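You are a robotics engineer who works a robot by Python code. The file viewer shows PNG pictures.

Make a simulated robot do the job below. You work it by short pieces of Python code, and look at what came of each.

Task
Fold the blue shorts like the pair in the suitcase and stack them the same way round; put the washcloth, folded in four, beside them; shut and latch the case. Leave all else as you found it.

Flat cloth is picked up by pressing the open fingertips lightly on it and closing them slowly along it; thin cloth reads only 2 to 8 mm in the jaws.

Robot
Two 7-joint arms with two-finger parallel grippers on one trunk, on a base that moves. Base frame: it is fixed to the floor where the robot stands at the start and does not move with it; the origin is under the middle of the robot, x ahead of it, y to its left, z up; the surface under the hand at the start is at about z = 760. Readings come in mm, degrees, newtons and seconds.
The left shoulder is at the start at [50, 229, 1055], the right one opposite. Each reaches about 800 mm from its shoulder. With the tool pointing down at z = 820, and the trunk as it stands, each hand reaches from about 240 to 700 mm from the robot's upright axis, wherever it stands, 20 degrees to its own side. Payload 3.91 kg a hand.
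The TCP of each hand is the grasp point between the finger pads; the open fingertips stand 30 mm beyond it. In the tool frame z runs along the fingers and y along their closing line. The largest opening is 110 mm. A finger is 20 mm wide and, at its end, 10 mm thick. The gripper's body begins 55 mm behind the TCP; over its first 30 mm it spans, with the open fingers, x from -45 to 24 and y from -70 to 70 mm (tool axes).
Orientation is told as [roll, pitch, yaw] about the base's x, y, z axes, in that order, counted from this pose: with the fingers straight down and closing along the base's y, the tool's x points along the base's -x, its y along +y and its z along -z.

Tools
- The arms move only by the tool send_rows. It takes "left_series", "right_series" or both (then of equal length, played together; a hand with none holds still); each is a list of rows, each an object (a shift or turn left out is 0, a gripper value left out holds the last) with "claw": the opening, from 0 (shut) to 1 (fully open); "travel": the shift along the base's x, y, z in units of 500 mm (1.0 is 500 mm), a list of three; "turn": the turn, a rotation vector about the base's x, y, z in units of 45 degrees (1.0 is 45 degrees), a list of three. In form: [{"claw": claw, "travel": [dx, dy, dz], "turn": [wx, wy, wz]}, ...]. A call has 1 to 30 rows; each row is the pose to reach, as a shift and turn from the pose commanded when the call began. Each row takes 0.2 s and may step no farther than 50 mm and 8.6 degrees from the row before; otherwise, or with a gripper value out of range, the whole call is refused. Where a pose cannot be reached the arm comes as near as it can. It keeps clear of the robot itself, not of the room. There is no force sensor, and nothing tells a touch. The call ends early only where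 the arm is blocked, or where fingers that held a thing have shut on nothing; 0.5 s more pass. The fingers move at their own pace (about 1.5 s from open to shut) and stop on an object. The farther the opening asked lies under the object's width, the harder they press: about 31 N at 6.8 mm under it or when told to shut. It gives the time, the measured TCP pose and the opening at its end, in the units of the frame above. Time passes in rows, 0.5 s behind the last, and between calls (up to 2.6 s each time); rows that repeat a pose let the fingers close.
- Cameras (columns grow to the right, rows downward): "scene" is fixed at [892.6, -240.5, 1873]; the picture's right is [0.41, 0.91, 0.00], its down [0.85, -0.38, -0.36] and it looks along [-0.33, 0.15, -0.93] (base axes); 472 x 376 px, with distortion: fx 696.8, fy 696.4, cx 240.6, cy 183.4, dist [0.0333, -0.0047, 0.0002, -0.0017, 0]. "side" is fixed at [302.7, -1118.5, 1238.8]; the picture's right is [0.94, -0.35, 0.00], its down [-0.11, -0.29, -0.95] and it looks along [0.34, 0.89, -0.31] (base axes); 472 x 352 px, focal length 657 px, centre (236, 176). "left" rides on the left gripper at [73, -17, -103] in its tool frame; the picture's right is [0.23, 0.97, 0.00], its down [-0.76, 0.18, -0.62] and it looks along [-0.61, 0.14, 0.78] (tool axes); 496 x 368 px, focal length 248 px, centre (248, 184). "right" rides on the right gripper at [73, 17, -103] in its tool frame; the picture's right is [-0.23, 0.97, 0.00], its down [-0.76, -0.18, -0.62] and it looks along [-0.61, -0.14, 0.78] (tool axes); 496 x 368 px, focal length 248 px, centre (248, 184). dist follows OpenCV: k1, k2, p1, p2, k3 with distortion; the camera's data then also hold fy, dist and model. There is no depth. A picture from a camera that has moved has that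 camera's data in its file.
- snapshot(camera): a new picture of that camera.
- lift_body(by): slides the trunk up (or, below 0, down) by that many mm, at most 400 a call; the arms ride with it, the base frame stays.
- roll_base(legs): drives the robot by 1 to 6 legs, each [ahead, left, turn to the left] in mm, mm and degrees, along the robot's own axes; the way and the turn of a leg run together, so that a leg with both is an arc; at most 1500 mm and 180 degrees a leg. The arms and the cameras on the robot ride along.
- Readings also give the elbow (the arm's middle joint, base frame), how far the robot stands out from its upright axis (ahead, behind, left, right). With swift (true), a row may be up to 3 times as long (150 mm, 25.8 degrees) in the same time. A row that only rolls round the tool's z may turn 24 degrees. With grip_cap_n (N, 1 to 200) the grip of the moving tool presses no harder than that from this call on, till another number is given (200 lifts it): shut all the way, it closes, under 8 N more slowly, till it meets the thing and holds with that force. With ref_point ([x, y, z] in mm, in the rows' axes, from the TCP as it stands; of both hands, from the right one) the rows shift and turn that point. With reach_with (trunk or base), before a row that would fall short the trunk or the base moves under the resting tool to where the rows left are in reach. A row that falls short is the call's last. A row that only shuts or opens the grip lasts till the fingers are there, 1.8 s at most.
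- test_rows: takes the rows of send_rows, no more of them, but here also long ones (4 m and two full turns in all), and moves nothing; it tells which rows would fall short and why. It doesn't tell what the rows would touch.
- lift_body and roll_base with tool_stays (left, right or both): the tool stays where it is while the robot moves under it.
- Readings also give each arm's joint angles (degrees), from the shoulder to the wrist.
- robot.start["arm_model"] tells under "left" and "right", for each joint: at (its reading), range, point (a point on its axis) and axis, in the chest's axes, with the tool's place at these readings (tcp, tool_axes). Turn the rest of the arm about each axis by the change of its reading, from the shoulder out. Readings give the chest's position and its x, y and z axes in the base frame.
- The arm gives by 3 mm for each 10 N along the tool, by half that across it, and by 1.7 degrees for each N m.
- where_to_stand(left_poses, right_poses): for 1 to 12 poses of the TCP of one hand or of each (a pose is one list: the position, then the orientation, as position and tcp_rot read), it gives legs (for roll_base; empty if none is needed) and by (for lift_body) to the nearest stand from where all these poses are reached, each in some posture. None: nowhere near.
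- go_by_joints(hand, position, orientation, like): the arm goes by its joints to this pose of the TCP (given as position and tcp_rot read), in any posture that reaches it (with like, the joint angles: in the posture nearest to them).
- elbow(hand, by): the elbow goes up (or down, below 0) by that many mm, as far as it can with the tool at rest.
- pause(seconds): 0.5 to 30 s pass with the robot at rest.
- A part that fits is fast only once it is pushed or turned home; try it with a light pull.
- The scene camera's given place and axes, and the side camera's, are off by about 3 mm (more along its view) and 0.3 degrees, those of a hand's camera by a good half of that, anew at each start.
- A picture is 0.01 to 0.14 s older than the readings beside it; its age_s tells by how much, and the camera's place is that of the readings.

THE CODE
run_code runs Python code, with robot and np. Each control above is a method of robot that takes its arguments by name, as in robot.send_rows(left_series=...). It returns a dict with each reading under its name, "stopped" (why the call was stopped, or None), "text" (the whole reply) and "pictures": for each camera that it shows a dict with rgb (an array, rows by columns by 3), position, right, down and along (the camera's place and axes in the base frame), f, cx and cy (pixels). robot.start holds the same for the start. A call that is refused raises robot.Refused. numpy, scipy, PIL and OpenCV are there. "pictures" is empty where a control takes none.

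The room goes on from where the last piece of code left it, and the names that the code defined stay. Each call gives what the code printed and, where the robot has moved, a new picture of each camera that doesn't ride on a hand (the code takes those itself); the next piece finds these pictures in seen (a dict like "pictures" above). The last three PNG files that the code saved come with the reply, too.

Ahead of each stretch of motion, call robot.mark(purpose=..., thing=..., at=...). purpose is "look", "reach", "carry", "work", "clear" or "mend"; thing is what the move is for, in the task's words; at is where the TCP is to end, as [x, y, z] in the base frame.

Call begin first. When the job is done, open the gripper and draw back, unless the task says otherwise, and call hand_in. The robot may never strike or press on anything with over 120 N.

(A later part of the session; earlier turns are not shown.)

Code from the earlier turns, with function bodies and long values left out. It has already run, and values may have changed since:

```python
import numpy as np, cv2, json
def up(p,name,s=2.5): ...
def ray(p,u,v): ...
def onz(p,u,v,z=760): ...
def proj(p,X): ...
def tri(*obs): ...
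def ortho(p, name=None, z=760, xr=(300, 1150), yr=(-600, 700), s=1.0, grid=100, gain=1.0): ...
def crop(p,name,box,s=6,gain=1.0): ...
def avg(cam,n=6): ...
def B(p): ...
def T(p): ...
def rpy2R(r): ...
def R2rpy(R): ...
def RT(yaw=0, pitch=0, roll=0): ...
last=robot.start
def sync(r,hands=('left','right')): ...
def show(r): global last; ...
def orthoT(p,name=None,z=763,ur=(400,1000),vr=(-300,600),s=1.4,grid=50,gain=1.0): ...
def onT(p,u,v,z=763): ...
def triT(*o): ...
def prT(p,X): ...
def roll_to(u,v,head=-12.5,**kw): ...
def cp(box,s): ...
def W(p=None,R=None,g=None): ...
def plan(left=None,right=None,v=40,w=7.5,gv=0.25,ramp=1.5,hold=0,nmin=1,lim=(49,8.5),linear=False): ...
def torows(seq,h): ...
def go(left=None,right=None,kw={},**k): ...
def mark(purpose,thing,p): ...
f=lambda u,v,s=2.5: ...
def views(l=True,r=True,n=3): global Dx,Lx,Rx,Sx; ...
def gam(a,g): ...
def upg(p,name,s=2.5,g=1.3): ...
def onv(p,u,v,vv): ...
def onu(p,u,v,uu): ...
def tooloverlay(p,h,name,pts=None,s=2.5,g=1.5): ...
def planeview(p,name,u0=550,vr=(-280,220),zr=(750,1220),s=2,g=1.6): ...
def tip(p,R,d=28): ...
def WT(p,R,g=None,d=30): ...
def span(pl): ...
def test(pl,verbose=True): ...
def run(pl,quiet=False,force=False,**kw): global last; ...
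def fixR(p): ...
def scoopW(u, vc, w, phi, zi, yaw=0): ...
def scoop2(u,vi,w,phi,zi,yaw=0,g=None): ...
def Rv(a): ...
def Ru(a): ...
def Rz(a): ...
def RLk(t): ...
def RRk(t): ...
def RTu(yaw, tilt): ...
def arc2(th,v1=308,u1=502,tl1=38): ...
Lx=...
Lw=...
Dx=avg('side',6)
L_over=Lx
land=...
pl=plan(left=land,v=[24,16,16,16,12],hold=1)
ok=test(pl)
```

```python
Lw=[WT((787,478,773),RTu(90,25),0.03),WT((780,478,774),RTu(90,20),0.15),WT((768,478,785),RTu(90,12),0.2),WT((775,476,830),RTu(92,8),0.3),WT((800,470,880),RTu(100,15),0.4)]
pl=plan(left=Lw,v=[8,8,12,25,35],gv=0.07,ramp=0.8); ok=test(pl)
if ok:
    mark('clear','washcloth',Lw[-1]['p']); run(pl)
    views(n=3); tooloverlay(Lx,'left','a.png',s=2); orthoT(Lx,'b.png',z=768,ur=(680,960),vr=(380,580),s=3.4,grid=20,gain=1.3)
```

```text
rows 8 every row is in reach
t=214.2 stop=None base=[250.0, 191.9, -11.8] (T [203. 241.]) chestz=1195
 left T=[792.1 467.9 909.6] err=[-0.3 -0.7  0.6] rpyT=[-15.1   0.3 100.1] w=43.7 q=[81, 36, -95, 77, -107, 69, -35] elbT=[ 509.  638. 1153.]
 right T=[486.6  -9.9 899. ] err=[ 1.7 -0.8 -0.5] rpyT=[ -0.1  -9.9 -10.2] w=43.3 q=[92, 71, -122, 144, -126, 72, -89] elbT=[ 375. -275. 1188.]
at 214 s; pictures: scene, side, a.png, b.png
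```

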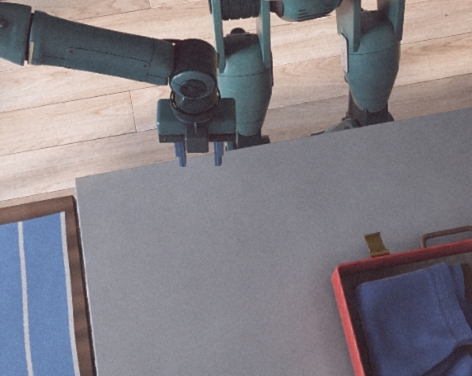

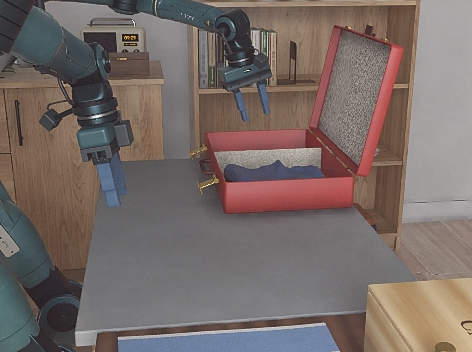

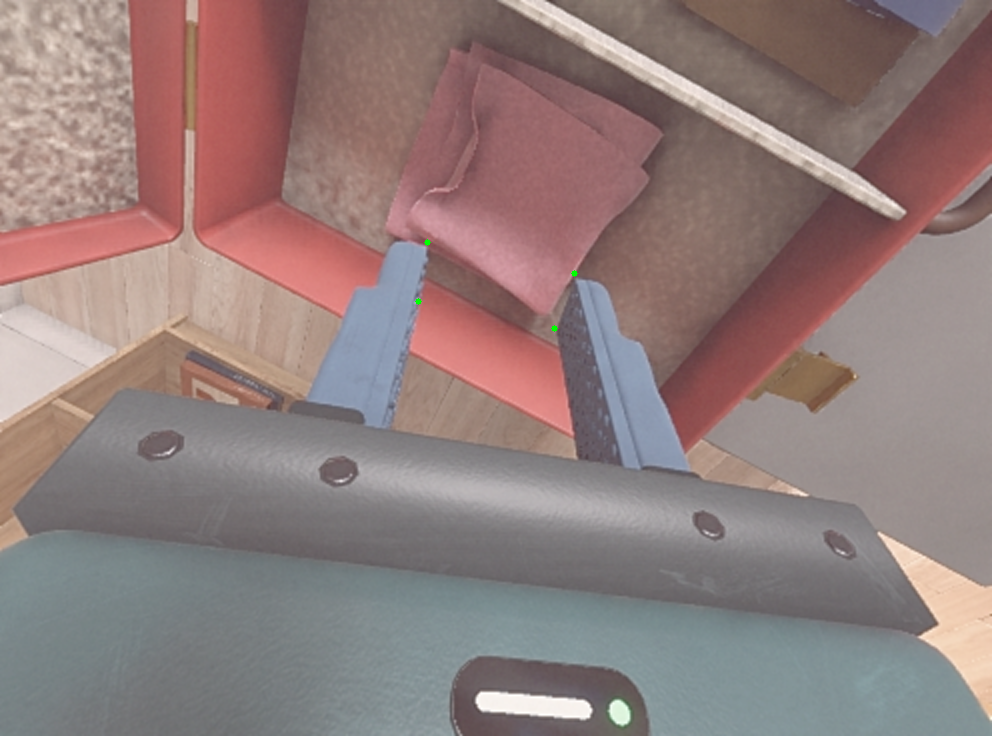

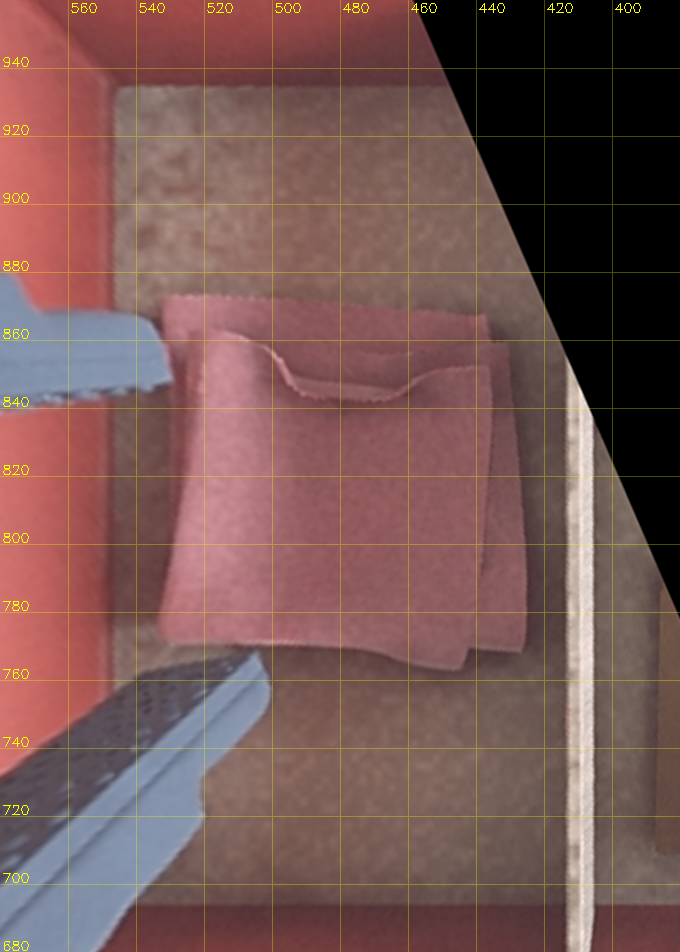

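```python
L_wash=Lx
def RF(a,yaw=180): return Rv(-a)@RT(yaw,0,0)   # a: angle from straight down toward +u
Lw=[WT((850,430,990),RF(40,135),0.42),WT((960,358,1105),RF(70),0.42)]
pl=plan(left=Lw,v=42); ok=test(pl)
test(plan(left=Lw+[WT((1036,355,1088),RF(70)),WT((900,355,1092),RF(70)),WT((750,355,1015),RF(70)),WT((672,355,838),RF(65))]))
if ok:
    mark('reach','lid of the case',Lw[-1]['p']); run(pl)
    views(n=3); tooloverlay(Lx,'left','a.png',s=2); crop(Dx,'c.png',(280,0,420,100),7,1.2)
```

```text
rows 15 every row is in reach
rows 31 left hand would fall short: row 26, 27, 28, 29, 30 (row 26: joint 3, 5 at its end (1 is at the shoulder); short by 12.0 mm and 0.0 degrees; another posture of the arm reaches the last pose; with reach_with the robot looks for a place from which the rows are in reach)
t=217.5 stop=None base=[250.0, 191.9, -11.8] (T [203. 241.]) chestz=1195
 left T=[ 931.2  357.  1116.2] err=[-0.6 -1.   0.9] rpyT=[   0.2   69.9 -179.8] w=46.7 q=[79, 22, -74, 74, -162, 56, 64] elbT=[ 542.  568. 1143.]
 right T=[486.6 -10.  899. ] err=[ 1.7 -0.9 -0.5] rpyT=[ -0.1  -9.9 -10.2] w=43.3 q=[92, 71, -122, 144, -126, 72, -89] elbT=[ 375. -275. 1187.]
at 218 s; pictures: scene, side, a.png, c.png
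```

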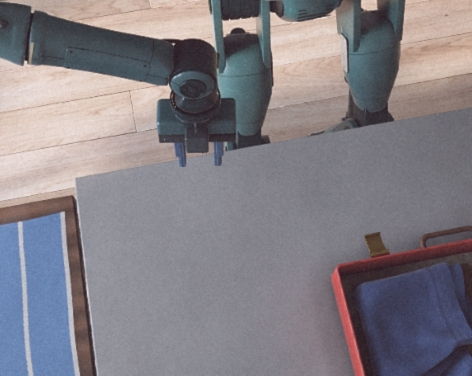

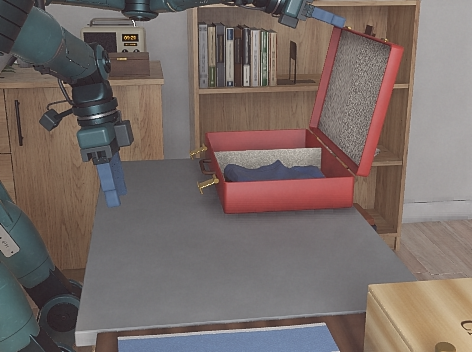

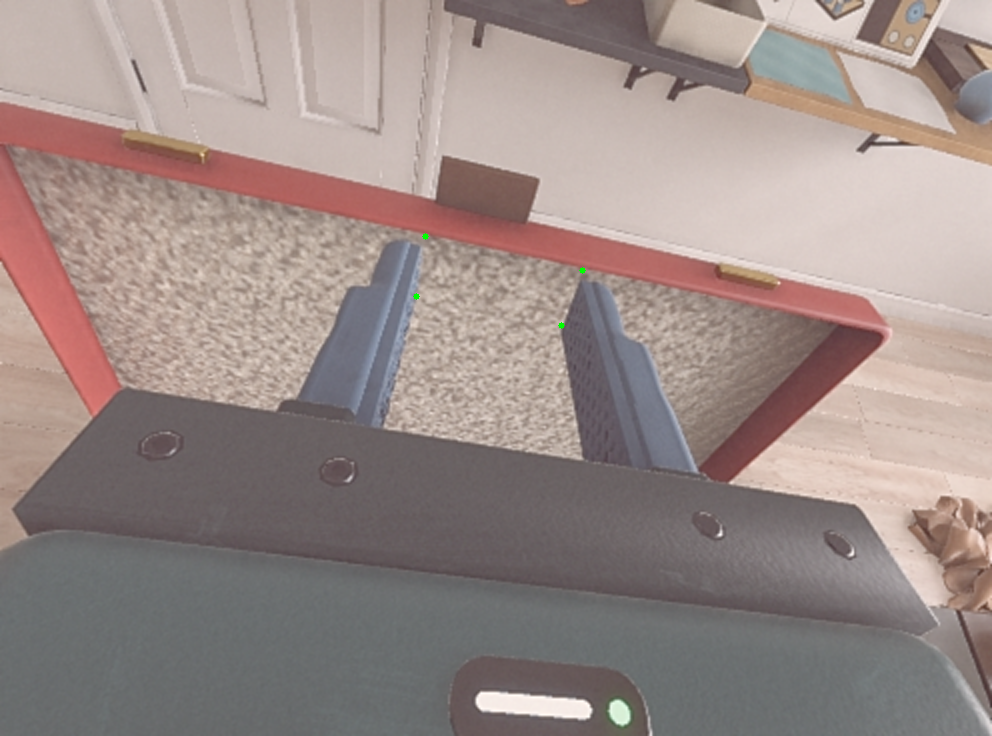

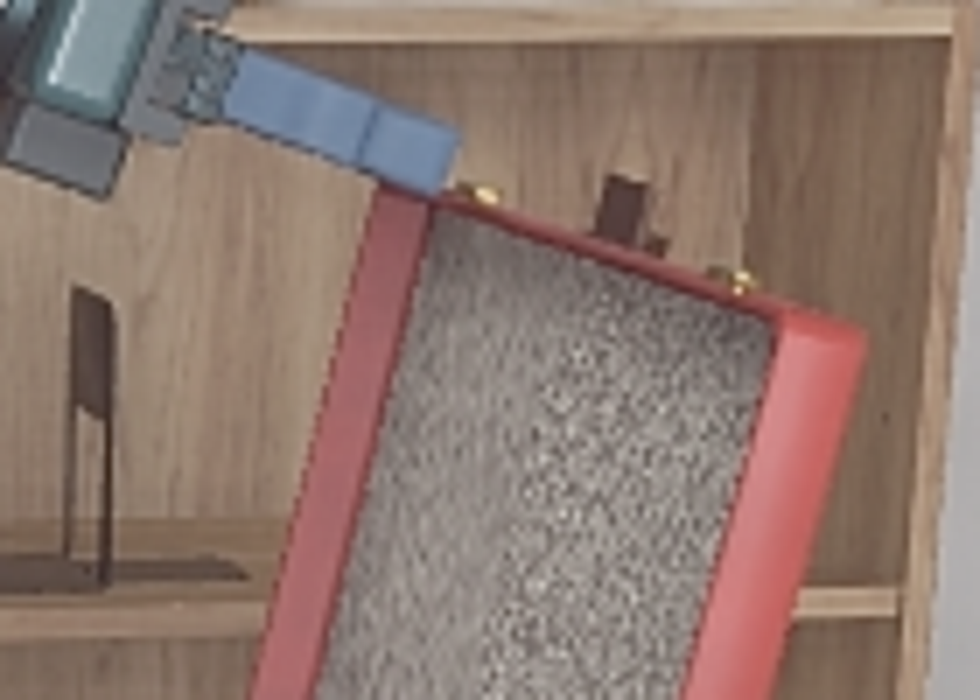

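```python
Dx=avg('side',10); Lx=avg('left',5)
crop(Dx,'c.png',(335,10,415,60),14,1.2); crop(Lx,'a.png',(200,60,290,130),10,1.2); crop(Lx,'b.png',(340,115,460,190),8,1.1)
L_tab,D_tab=Lx,Dx
print(T(Lx['position']))
```

```text
[ 858.91819973  373.96846949 1218.9       ]
at 218 s; pictures: c.png, a.png, b.png
```

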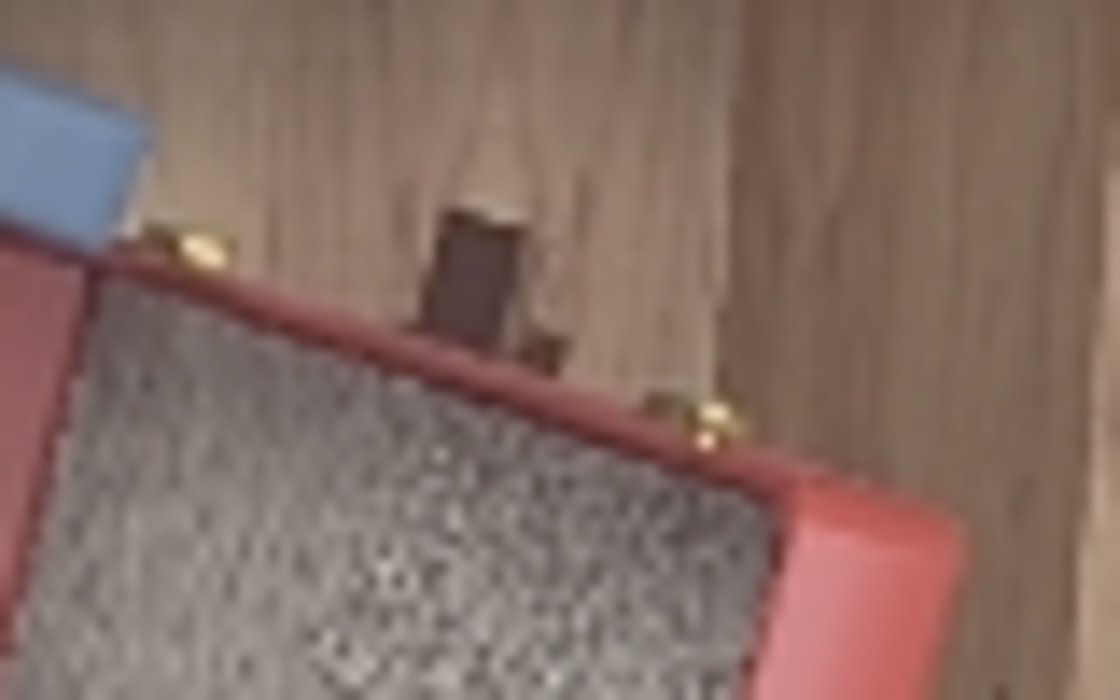

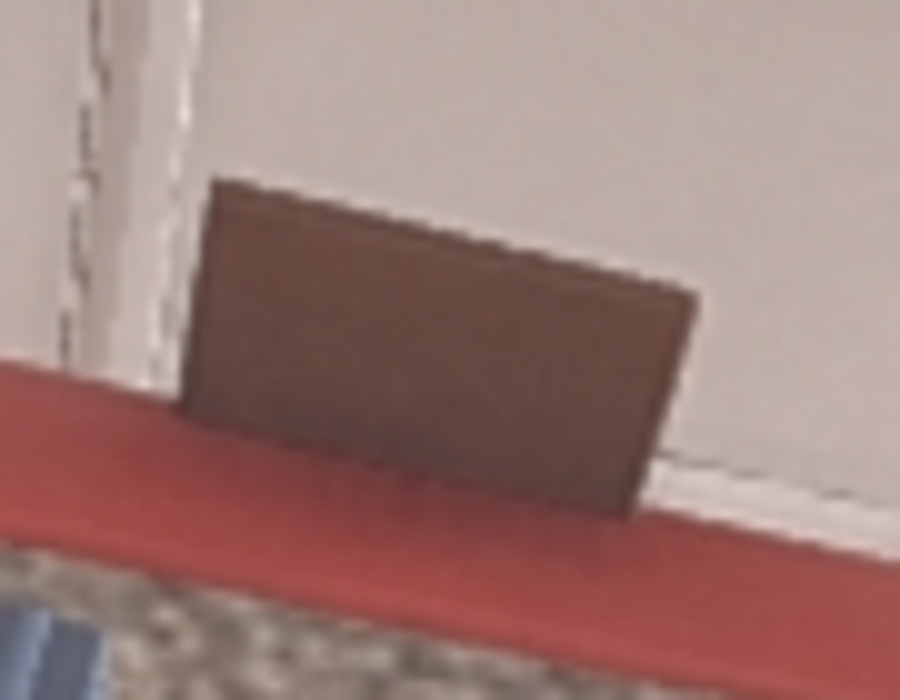

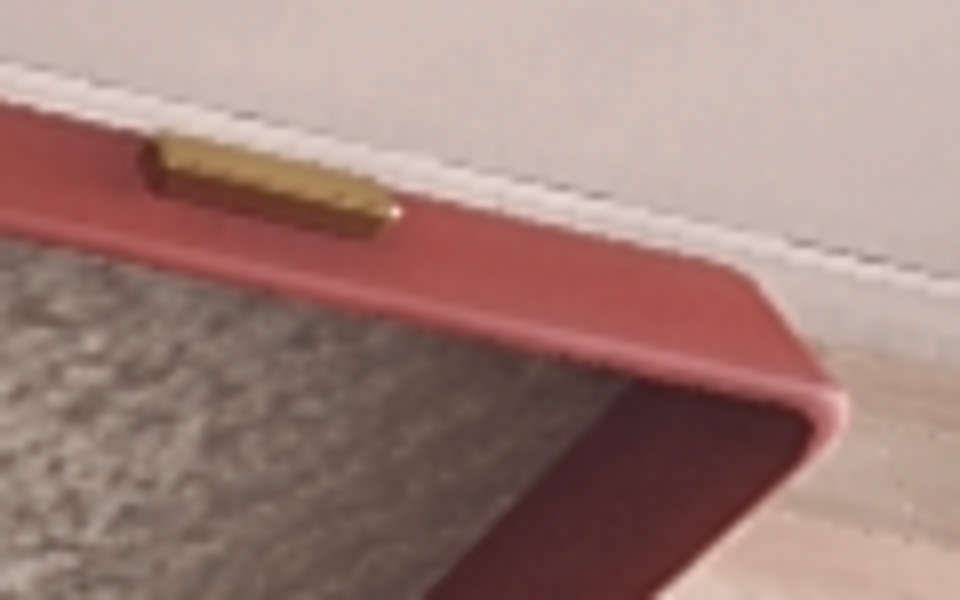

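```python
P0=np.array(last['left_position']); R=rpy2R(last['left_tcp_rot']); w=last['left_gripper_width']/2
for x in (10,-10):
    for y in (w,w+10,-w):
        print(x,y,T(P0+R@np.array([x,y,30])).round(1),((proj(Dx,P0+R@np.array([x,y,30]))+.5-[335,10])*14).round())
def dD(x,y,du=0,dv=0): return (Dx,335+x/14-.5+du,10+y/14-.5+dv)
def dLa(x,y): return (Lx,200+x/10-.5,60+y/10-.5)
def dLb(x,y): return (Lx,340+x/8-.5,115+y/8-.5)
for du,dv in ((0,0),):
    print('tab TL front',triT(dLa(210,205),dD(443,215,du,dv)))
    print('tab TR back',triT(dLa(697,295),dD(527,228,du,dv)))
    print('rim R corner',triT(dLb(845,400),dD(795,485,du,dv)))
    print('back R corner',triT(dLb(745,272),dD(965,522,du,dv)))
    print('catch R',triT(dLb(395,210),dD(715,412,du,dv)))
```

```text
10 23.35 [ 962.8  333.7 1115.3] [136. 190.]
10 33.35 [ 962.8  323.7 1115.3] [156. 196.]
10 -23.35 [ 962.8  380.4 1115.3] [ 46. 163.]
-10 23.35 [ 955.9  333.6 1096.5] [ 86. 318.]
-10 33.35 [ 955.9  323.6 1096.5] [105. 325.]
-10 -23.35 [ 955.9  380.3 1096.5] [ -3. 288.]
tab TL front (array([1023.6,  380.8, 1102.2]), [5.6, 5.6])
tab TR back (array([1024.3,  343.5, 1103.7]), [5.4, 5.4])
rim R corner (array([1004.6,  176.8, 1085.3]), [5.2, 5.2])
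back R corner (array([1028.3,  175.1, 1079.7]), [5.6, 5.6])
catch R (array([1014. ,  232.6, 1088.9]), [5.0, 5.0])
at 218 s; pictures: none, as the robot has not moved
```

```python
du,dv=0.3,5.1
print('tab TL front',triT(dLa(210,205),dD(443,215,du,dv)))
print('tab TR back',triT(dLa(697,295),dD(527,228,du,dv)))
print('rim R corner',triT(dLb(845,400),dD(795,485,du,dv)))
print('back R corner',triT(dLb(745,272),dD(965,522,du,dv)))
print('catch R',triT(dLb(395,210),dD(715,412,du,dv)))
# hinge-end corner of the lid and the case's far right rim corner in the side picture
crop(Dx,'c.png',(335,150,385,200),16,1.2)
for nm,(x,y) in dict(TLf=(210,205),TLb=(214,180),TRb=(697,295),TRf=(692,318),BL=(180,410),BR=(632,518)).items():
    print(nm,[T(np.array(Lx['position'])+ray(Lx,200+x/10-.5,60+y/10-.5)*k).round(1) for k in (205,215,225)])
```

```text
tab TL front (array([1027.8,  381.6, 1094.2]), [1.7, 1.7])
tab TR back (array([1027.9,  343. , 1096.2]), [1.5, 1.5])
rim R corner (array([1006.3,  172.2, 1079. ]), [1.8, 1.8])
back R corner (array([1030.1,  171. , 1073.5]), [2.1, 2.1])
catch R (array([1016.3,  229.1, 1082.2]), [1.4, 1.4])
Traceback (most recent call last):
  File "code106", line 10, in <module>
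    print(nm,[T(np.array(Lx['position'])+ray(Lx,200+x/10-.5,60+y/10-.5)*k).round(1) for k in (205,215,225)])
              ~^^^^^^^^^^^^^^^^^^^^^^^^^^^^^^^^^^^^^^^^^^^^^^^^^^^^^^^^^^^
  File "code6", line 8, in T
    def T(p): return MT.T@np.asarray(p,float)
                     ~~~~^~~~~~~~~~~~~~~~~~~~
ValueError: matmul: Input operand 1 has a mismatch in its core dimension 0, with gufunc signature (n?,k),(k,m?)->(n?,m?) (size 410 is different from 3)
at 218 s; pictures: c.png
```

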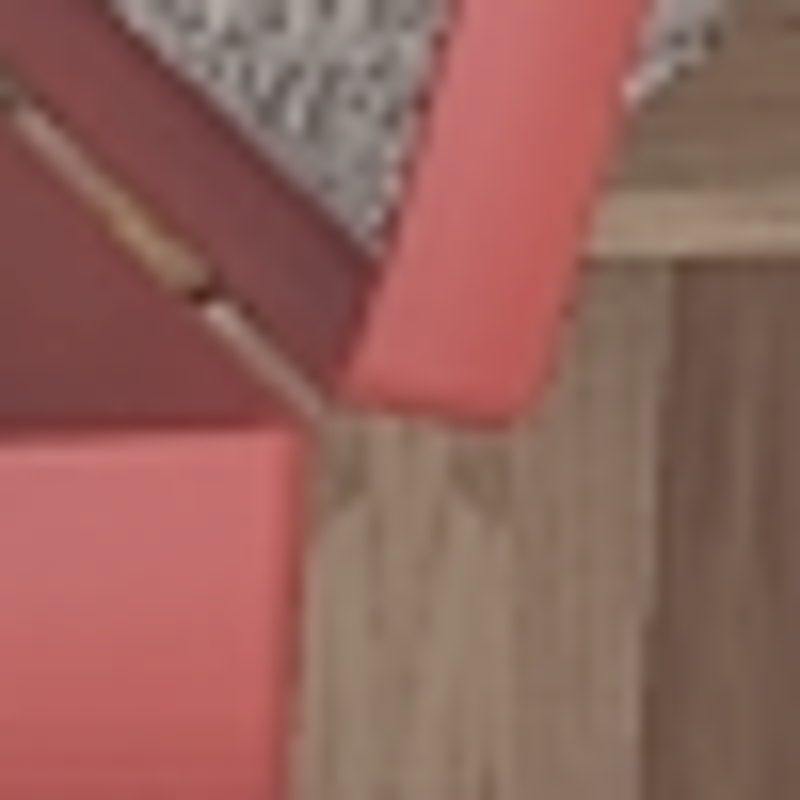

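```python
print('hinge',onT(L_wash,191/2,75/2,823),onT(L_over,301/2,135/2,823),onT(L_wash,191/2,75/2,826),onT(L_over,301/2,135/2,826))
for uu in (1012,1016,1020):
    print(uu,'catches',onu(Lx,123/2,138/2,uu),onu(Lx,208/2,155/2,uu),onu(Lx,340+160/8,115+150/8,uu),onu(Lx,340+398/8,115+210/8,uu))
for uu in (1022,1026,1030):
    print(uu,'tab',[onu(Lx,200+x/10-.5,60+y/10-.5,uu) for x,y in ((210,205),(692,318),(180,410),(632,518))])
HG=np.array([948.,823.])
def lidpt(th,e1,e2,v=360):
    t=np.radians(th); q=HG+e1*np.array([-np.cos(t),np.sin(t)])+e2*np.array([np.sin(t),np.cos(t)]); return np.array([q[0],v,q[1]])
def WG(p,R,g=None,d=8): return W(tip(p,R,30-d),R,g)
for aend in (60,50,40,30):
    Lw=[WG(lidpt(th,275.5,18.5),RF(aend+(72-aend)*min(1,th/80))) for th in (102.8,90,75,60,45,30,15,0)]
    print(aend,end=' '); test(plan(left=Lw,v=30))
```

```text
hinge [946.5 480.9 823. ] [946.2 481.4 823. ] [944.1 479.5 826. ] [944.6 480.4 826. ]
1012 catches [1012.  494. 1082.] [1012.  465. 1083.] [1012.  260. 1084.] [1012.  231. 1084.]
1016 catches [1016.  497. 1078.] [1016.  467. 1079.] [1016.  257. 1081.] [1016.  228. 1080.]
1020 catches [1020.  500. 1075.] [1020.  469. 1076.] [1020.  254. 1077.] [1020.  224. 1077.]
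1022 tab [array([1022.,  382., 1096.]), array([1022.,  344., 1097.]), array([1022.,  382., 1077.]), array([1022.,  343., 1076.])]
1026 tab [array([1026.,  382., 1093.]), array([1026.,  343., 1094.]), array([1026.,  382., 1073.]), array([1026.,  342., 1073.])]
1030 tab [array([1030.,  382., 1090.]), array([1030.,  342., 1091.]), array([1030.,  382., 1070.]), array([1030.,  342., 1069.])]
60 rows 21 left hand would fall short: row 17, 18, 19, 20, 21 (row 17: joint 3, 5 at its end (1 is at the shoulder); short by 11.0 mm and 0.0 degrees; another posture of the arm reaches the last pose; with reach_with the robot looks for a place from which the rows are in reach)
50 rows 20 every row is in reach
40 rows 20 every row is in reach
30 rows 20 every row is in reach
at 218 s; pictures: scene, side
```

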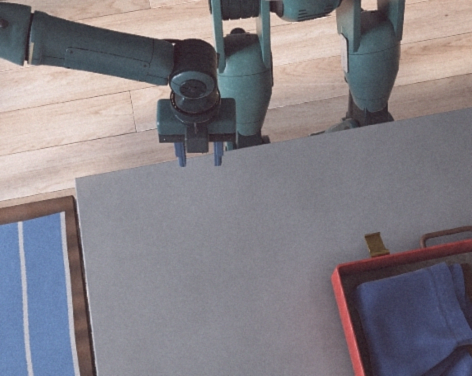

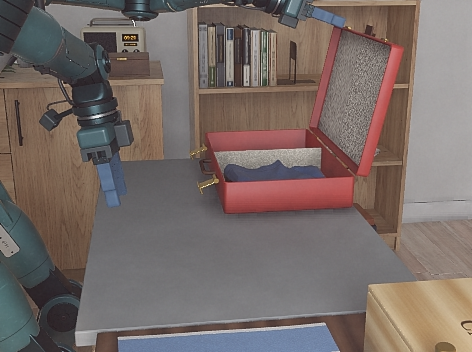

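```python
Lw=[WT((998,362,1099),RF(76),0.58)]
mark('reach','lid of the case',Lw[-1]['p']); go(left=Lw,v=22,hold=1)
Lx=avg('left',5); Dx=avg('side',6); tooloverlay(Lx,'left','a.png',s=2); crop(Lx,'b.png',(190,70,310,160),8,1.2); crop(Dx,'c.png',(335,10,415,60),14,1.2)
```

```text
t=218.7 stop=None base=[250.0, 191.9, -11.8] (T [203. 241.]) chestz=1196
 left T=[ 968.8  361.5 1107.3] err=[-0.1 -0.5  1. ] rpyT=[ 1.000e-01  7.600e+01 -1.799e+02] w=64.2 q=[89, 18, -98, 62, -164, 43, 85] elbT=[ 552.  550. 1190.]
 right T=[486.6 -10.  899.1] err=[ 1.7 -0.9 -0.4] rpyT=[ -0.1  -9.9 -10.2] w=43.3 q=[91, 71, -122, 144, -126, 72, -89] elbT=[ 375. -275. 1188.]
at 219 s; pictures: scene, side, a.png, b.png, c.png
```

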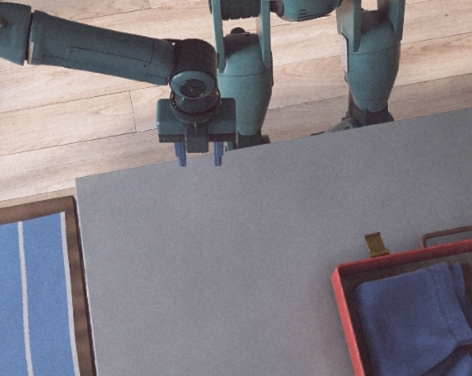

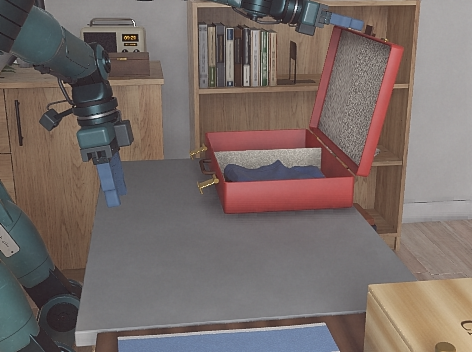

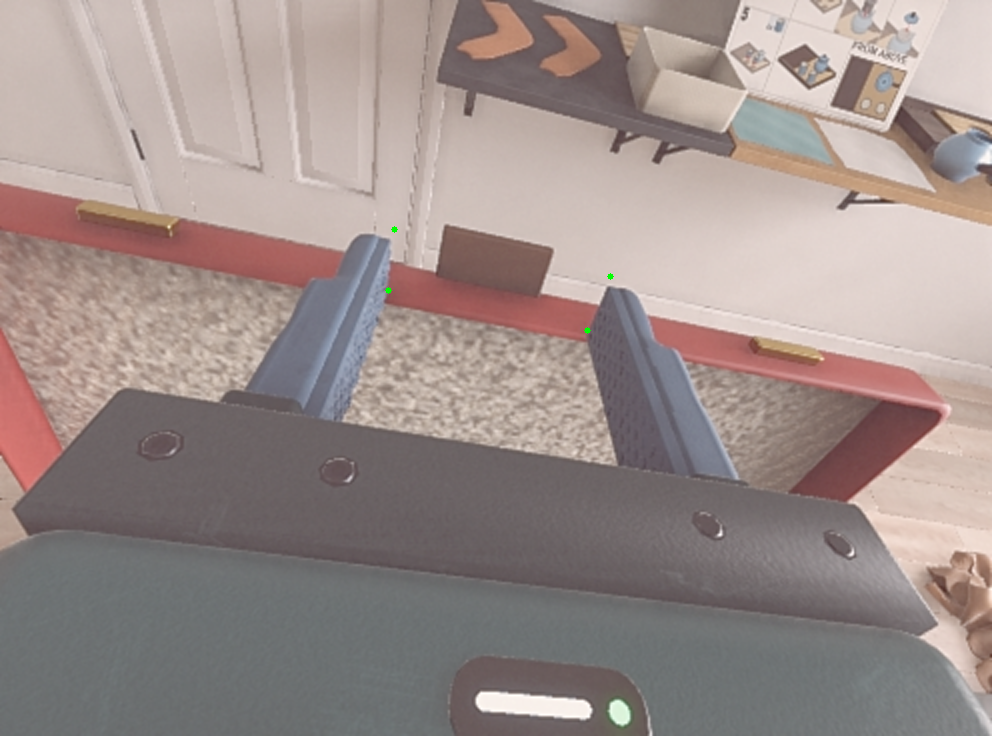

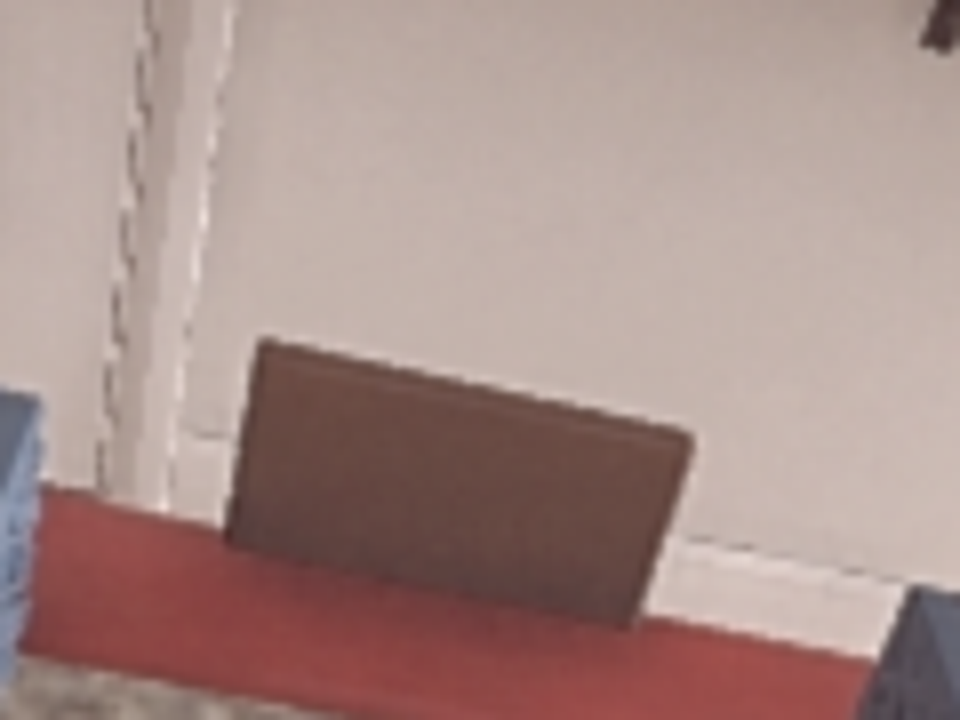

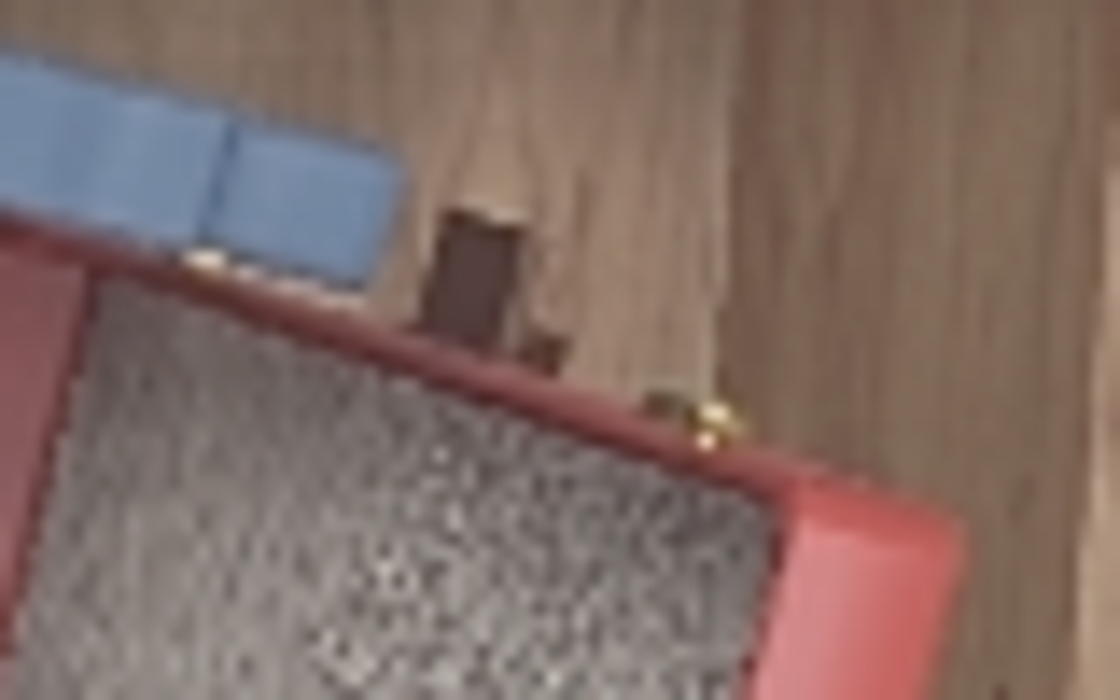

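```python
L_tab2=Lx
def dLa(x,y): return (L_tab,200+x/10-.5,60+y/10-.5)
def dL2(x,y): return (L_tab2,190+x/8-.5,70+y/8-.5)
for nm,a,b in (('TLb',(214,178),(261,338)),('TRb',(698,294),(695,435)),('BL',(180,410),(224,545)),('BR',(632,518),(634,630))):
    print(nm,triT(dLa(*a),dL2(*b)))
print('catchL right end',triT((L_tab,208/2-.5,155/2-.5),(L_tab2,178/2-.5,225/2-.5)),'catchR right end',triT((L_tab,340+398/8-.5,115+210/8-.5),(L_tab2,823/2-.5,357/2-.5)))
P0=np.array(last['left_position']); R=rpy2R(last['left_tcp_rot']); w=last['left_gripper_width']/2
for x in (10,-10):
    print(x,T(P0+R@np.array([x,w+8,30])).round(1),((proj(Dx,P0+R@np.array([x,w+8,30]))+.5-[335,10])*14).round())
for du,dv in ((0.3,5.1),(0,4.3)):
    print('TLf',triT(dL2(259,357),dD(443,215,du,dv)),'TRb',triT(dL2(695,435),dD(527,228,du,dv)))
```

```text
TLb (array([ 990.8,  380. , 1122.1]), [0.3, 0.3])
TRb (array([1009.3,  346.4, 1108.3]), [0.1, 0.1])
BL (array([ 995.8,  380.2, 1099.7]), [0.2, 0.2])
BR (array([1004.4,  346.4, 1091.6]), [0.1, 0.1])
catchL right end (array([1045.4,  484.7, 1053.2]), [0.2, 0.2]) catchR right end (array([1009. ,  234.9, 1086.9]), [0.1, 0.1])
10 [1000.4  321.4 1109.8] [403. 232.]
-10 [ 995.5  321.4 1090.4] [364. 365.]
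TLf (array([1027.4,  380.1, 1094.6]), [1.5, 1.5]) TRb (array([1027.4,  341.7, 1096.4]), [1.4, 1.4])
TLf (array([1026.3,  380. , 1096. ]), [1.9, 1.9]) TRb (array([1026.5,  342. , 1097.7]), [1.9, 1.9])
at 219 s; pictures: none, as the robot has not moved
```

```python
G0=np.array([1027.5,361.5,1089.0])
Lw=[WG(G0+[-8,0,2],RF(76),0.56),WG(G0,RF(76),0.5)]
pl=plan(left=Lw,v=16,hold=1); ok=test(pl)
if ok:
    mark('reach','lid of the case',Lw[-1]['p']); run(pl)
    Lx=avg('left',3); Dx=avg('side',6); crop(Lx,'b.png',(190,90,310,180),8,1.2); crop(Dx,'c.png',(335,10,415,60),14,1.2)
```

```text
rows 5 every row is in reach
t=219.9 stop=None base=[250.0, 191.9, -11.8] (T [203. 241.]) chestz=1196
 left T=[1005.6  360.6 1094.6] err=[-0.6 -0.9  0.3] rpyT=[   0.2   75.7 -179.9] w=54.7 q=[87, 10, -97, 43, -161, 33, 81] elbT=[ 561.  505. 1178.]
 right T=[486.6 -10.  898.9] err=[ 1.7 -0.9 -0.6] rpyT=[ -0.1  -9.9 -10.2] w=43.3 q=[91, 71, -122, 144, -126, 72, -89] elbT=[ 375. -275. 1188.]
at 220 s; pictures: scene, side, b.png, c.png
```

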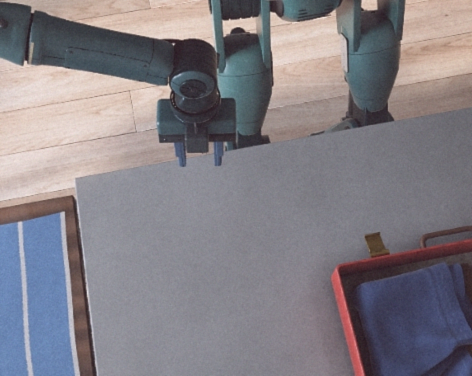

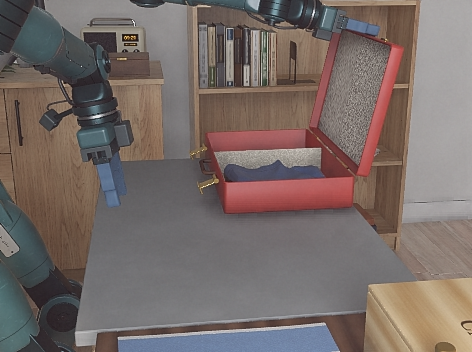

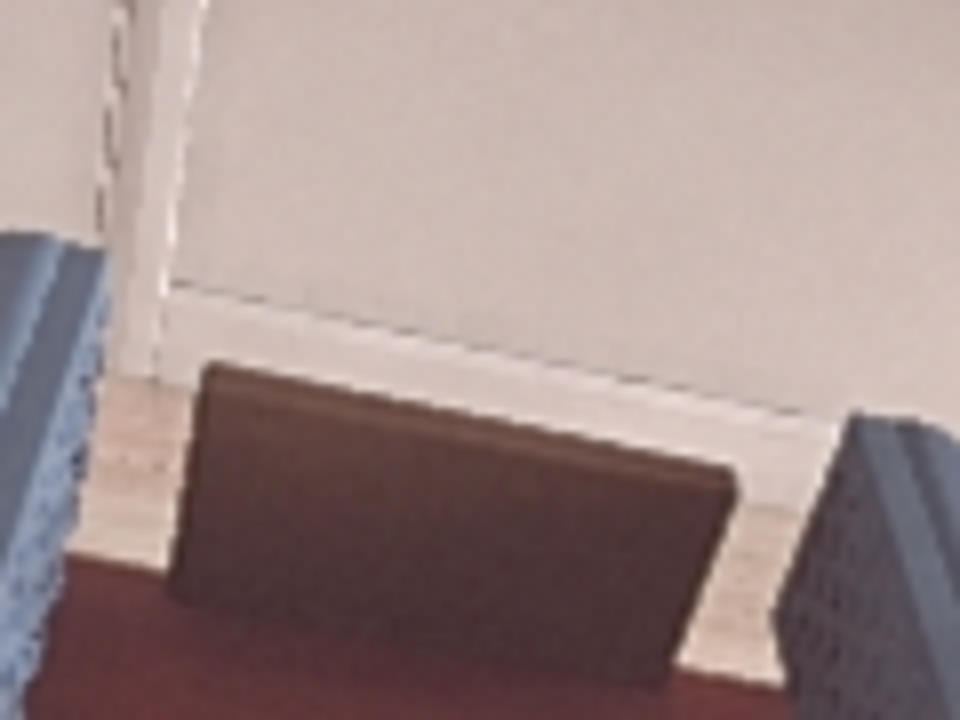

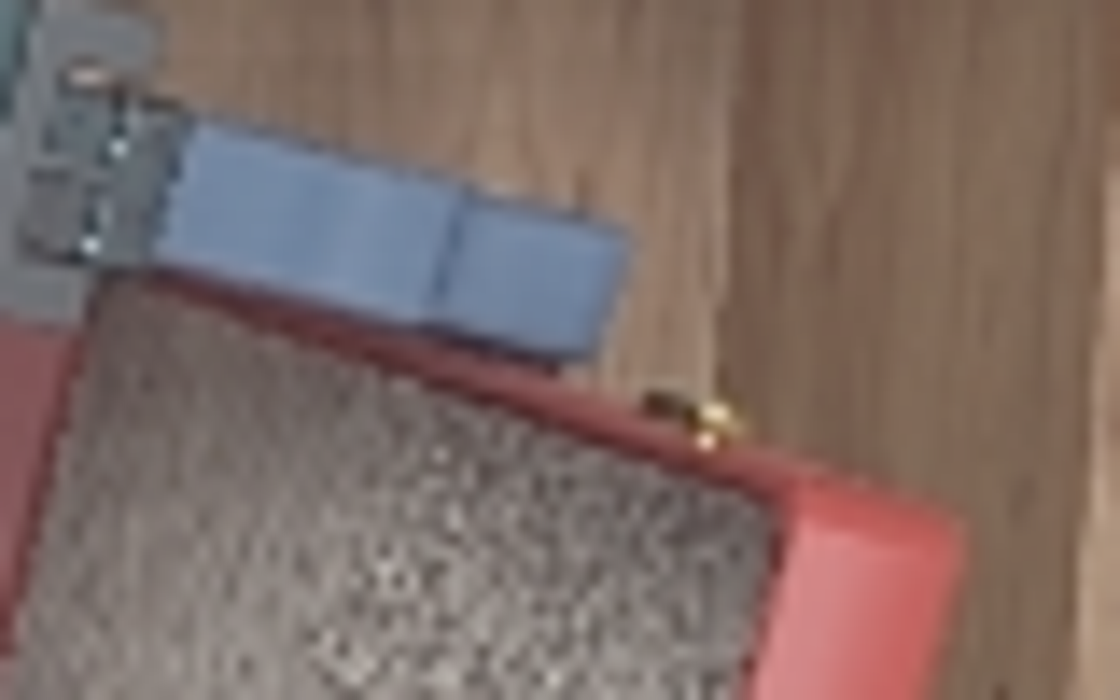

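```python
G0=np.array([1025.8,361.5,1089.4])
mark('work','lid of the case',WG(G0,RF(76))['p'])
go(left=[WG(G0,RF(76),0.0)],v=10,gv=0.2,hold=2,ramp=0.5,kw=dict(grip_cap_n=14))
Lx=avg('left',3); crop(Lx,'b.png',(190,90,310,180),8,1.2)
```

```text
t=221.6 stop=None base=[250.0, 191.9, -11.8] (T [203. 241.]) chestz=1196
 left T=[1004.   360.9 1095.4] err=[-0.5 -0.6  0.7] rpyT=[   0.2   76.4 -179.8] w=39.9 q=[87, 11, -97, 44, -163, 33, 83] elbT=[ 560.  508. 1177.]
 right T=[486.6 -10.  898.9] err=[ 1.7 -0.9 -0.6] rpyT=[ -0.1  -9.9 -10.2] w=43.3 q=[91, 71, -122, 144, -126, 72, -89] elbT=[ 375. -275. 1188.]
at 222 s; pictures: scene, side, b.png
```

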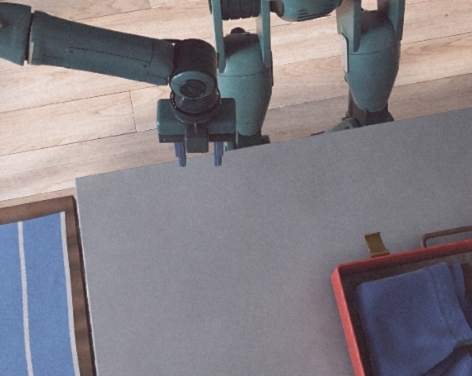

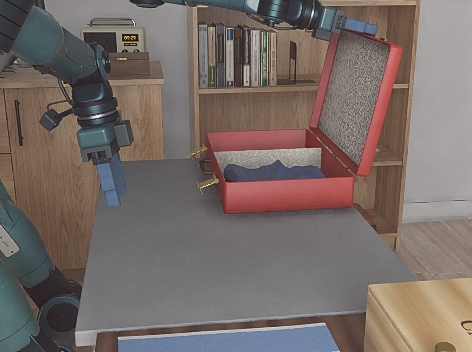

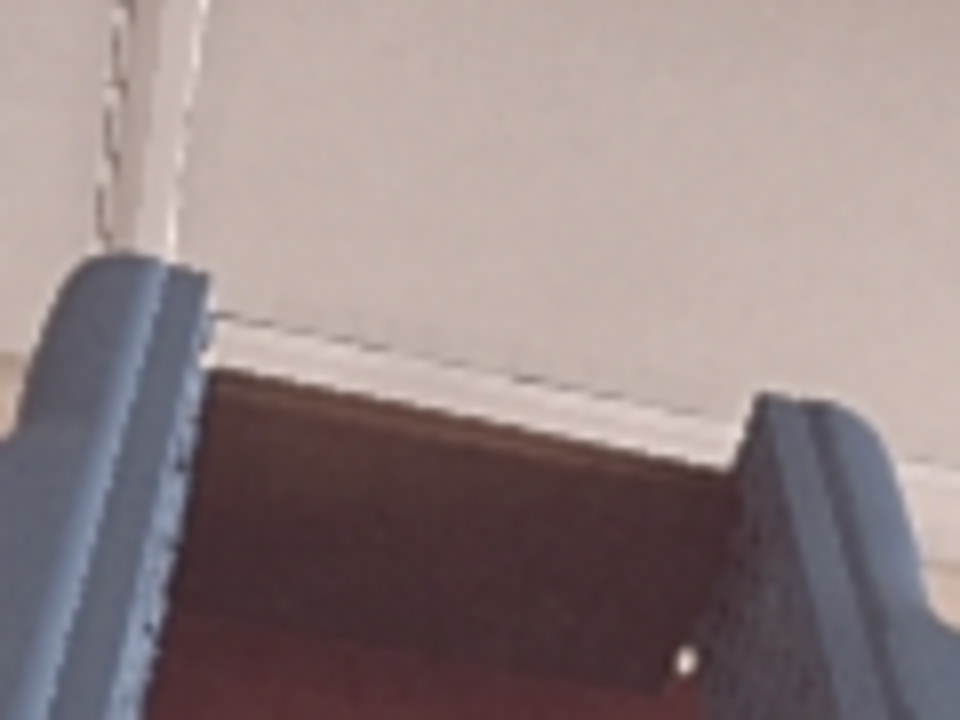

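```python
HG=np.array([947.5,825.]); rr=np.hypot(*(G0[[0,2]]-HG)); A0=np.degrees(np.arctan2(G0[2]-HG[1],HG[0]-G0[0])); print(rr,A0)
def lidW(A,g=None,dr=0):
    k=(A0-A)/(A0-3.7); a=76-31*np.clip((k-0.1)/0.9,0,1)
    return WG([HG[0]-(rr+dr)*np.cos(np.radians(A)),361.3-2*k,HG[1]+(rr+dr)*np.sin(np.radians(A))],RF(a),g)
ok=test(plan(left=[lidW(A) for A in np.linspace(A0,3.7,14)[1:]],v=24))
if ok:
    mark('work','lid of the case',lidW(3.7)['p'])
    go(left=[lidW(A) for A in np.linspace(A0,58,8)[1:]],v=24,ramp=2)
    Lx=avg('left',3); tooloverlay(Lx,'left','a.png',s=2); crop(Lx,'b.png',(190,90,310,180),8,1.2)
```

```text
275.7503399816581 106.49624499620889
rows 22 every row is in reach
t=224.4 stop=None base=[250.0, 191.9, -11.8] (T [203. 241.]) chestz=1195
 left T=[ 780.9  359.3 1069.5] err=[-0.8 -1.   0.7] rpyT=[-1.000e-01  6.340e+01  1.798e+02] w=39.9 q=[92, 37, -99, 111, -156, 72, 90] elbT=[ 511.  640. 1199.]
 right T=[486.8 -10.4 898.8] err=[ 1.9 -1.3 -0.7] rpyT=[ -0.1  -9.9 -10.2] w=43.3 q=[92, 71, -122, 144, -126, 72, -89] elbT=[ 375. -276. 1187.]
at 224 s; pictures: scene, side, a.png, b.png
```

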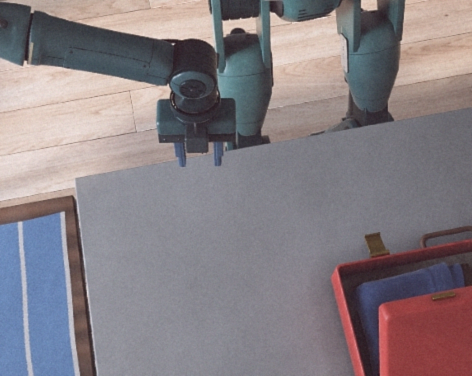

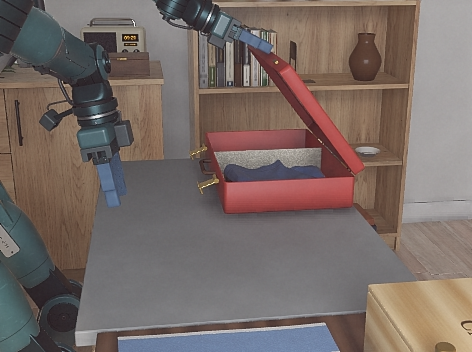

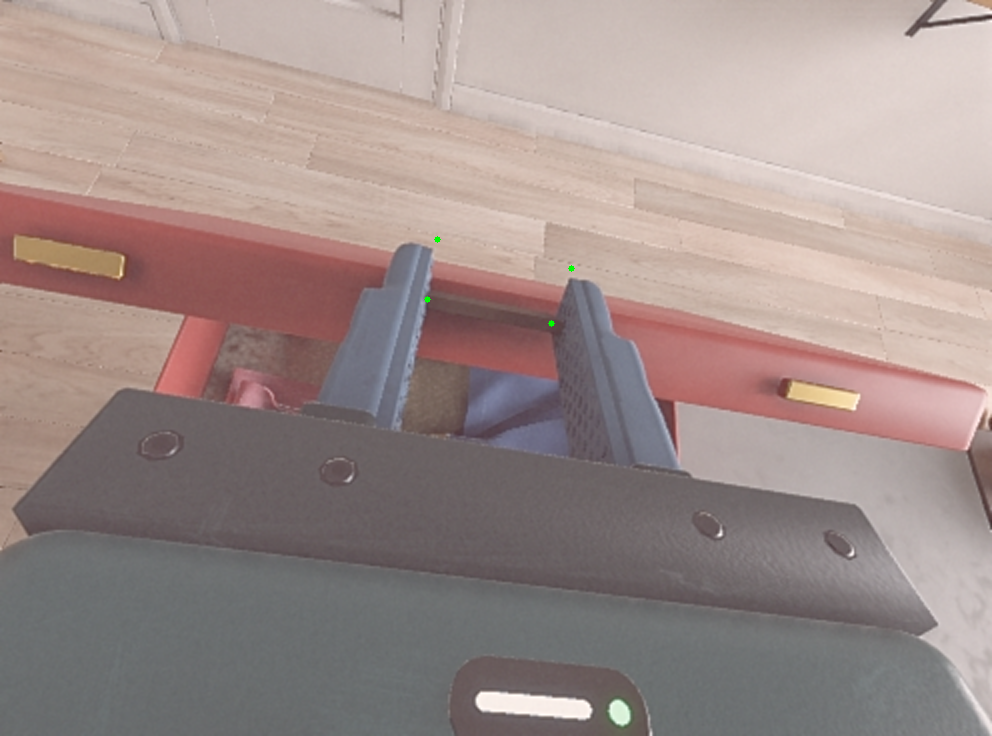

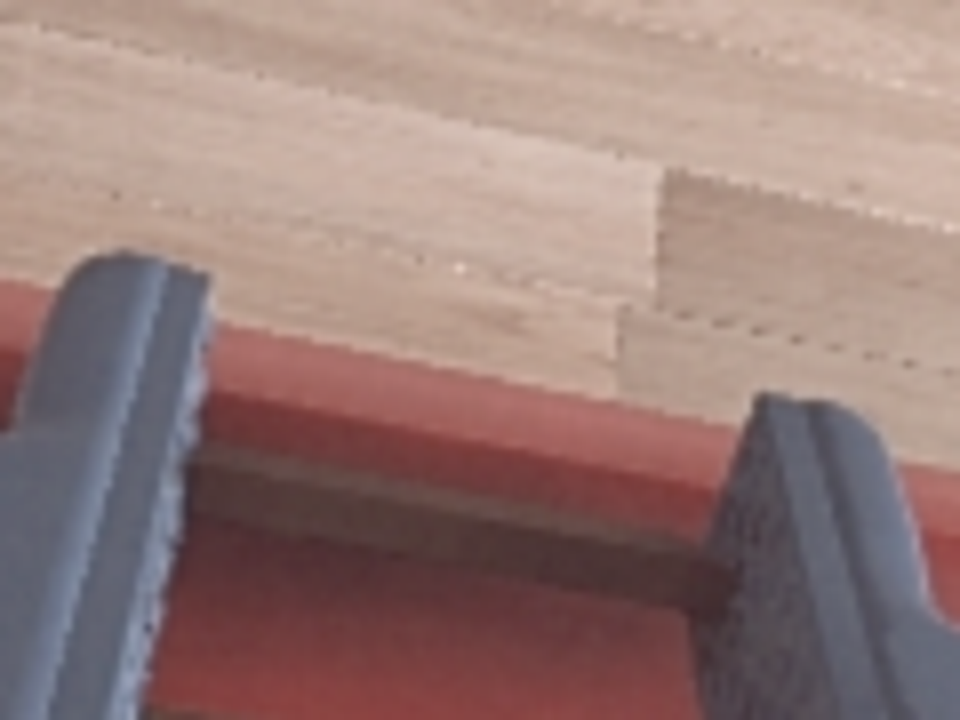

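```python
def intool(p,x,y,yy,h='left'):
    o,d=ray(p,x,y); P0=np.array(last[h+'_position']); R=rpy2R(last[h+'_tcp_rot']); o=R.T@(o-P0); d=R.T@d
    return (o+d*(yy-o[1])/d[1]).round(1)
print('tab end right',intool(Lx,190+738/8-.5,90+590/8-.5,20),'left',intool(Lx,190+186/8-.5,90+492/8-.5,-20))
print('pad corners right',intool(Lx,190+763/8-.5,90+396/8-.5,20),intool(Lx,190+686/8-.5,90+600/8-.5,20))
e=intool(Lx,190+738/8-.5,90+590/8-.5,20)
if abs(e[0])<12 and e[2]<22:
    go(left=[lidW(A) for A in np.linspace(58,6.2,8)[1:]],v=[24]*5+[18,13],ramp=2,hold=1)
    views(n=3); tooloverlay(Lx,'left','a.png',s=2); crop(Dx,'b.png',(170,110,290,220),8,1.2)
```

```text
tab end right [-1.6 20.  15.8] left [ -9.7 -20.   27.3]
pad corners right [ 8.1 20.  27. ] [-10.9  20.   27.8]
t=227.5 stop=None base=[250.0, 191.9, -11.8] (T [203. 241.]) chestz=1195
 left T=[656.5 358.8 870.7] err=[-1.1 -0.6  0.6] rpyT=[ 1.000e-01  4.610e+01 -1.799e+02] w=39.9 q=[80, 33, -119, 118, -164, 74, 111] elbT=[ 515.  626. 1139.]
 right T=[486.6 -10.  898.9] err=[ 1.7 -0.9 -0.6] rpyT=[ -0.1  -9.9 -10.2] w=43.3 q=[92, 71, -122, 144, -126, 72, -89] elbT=[ 375. -275. 1188.]
at 227 s; pictures: scene, side, a.png, b.png
```

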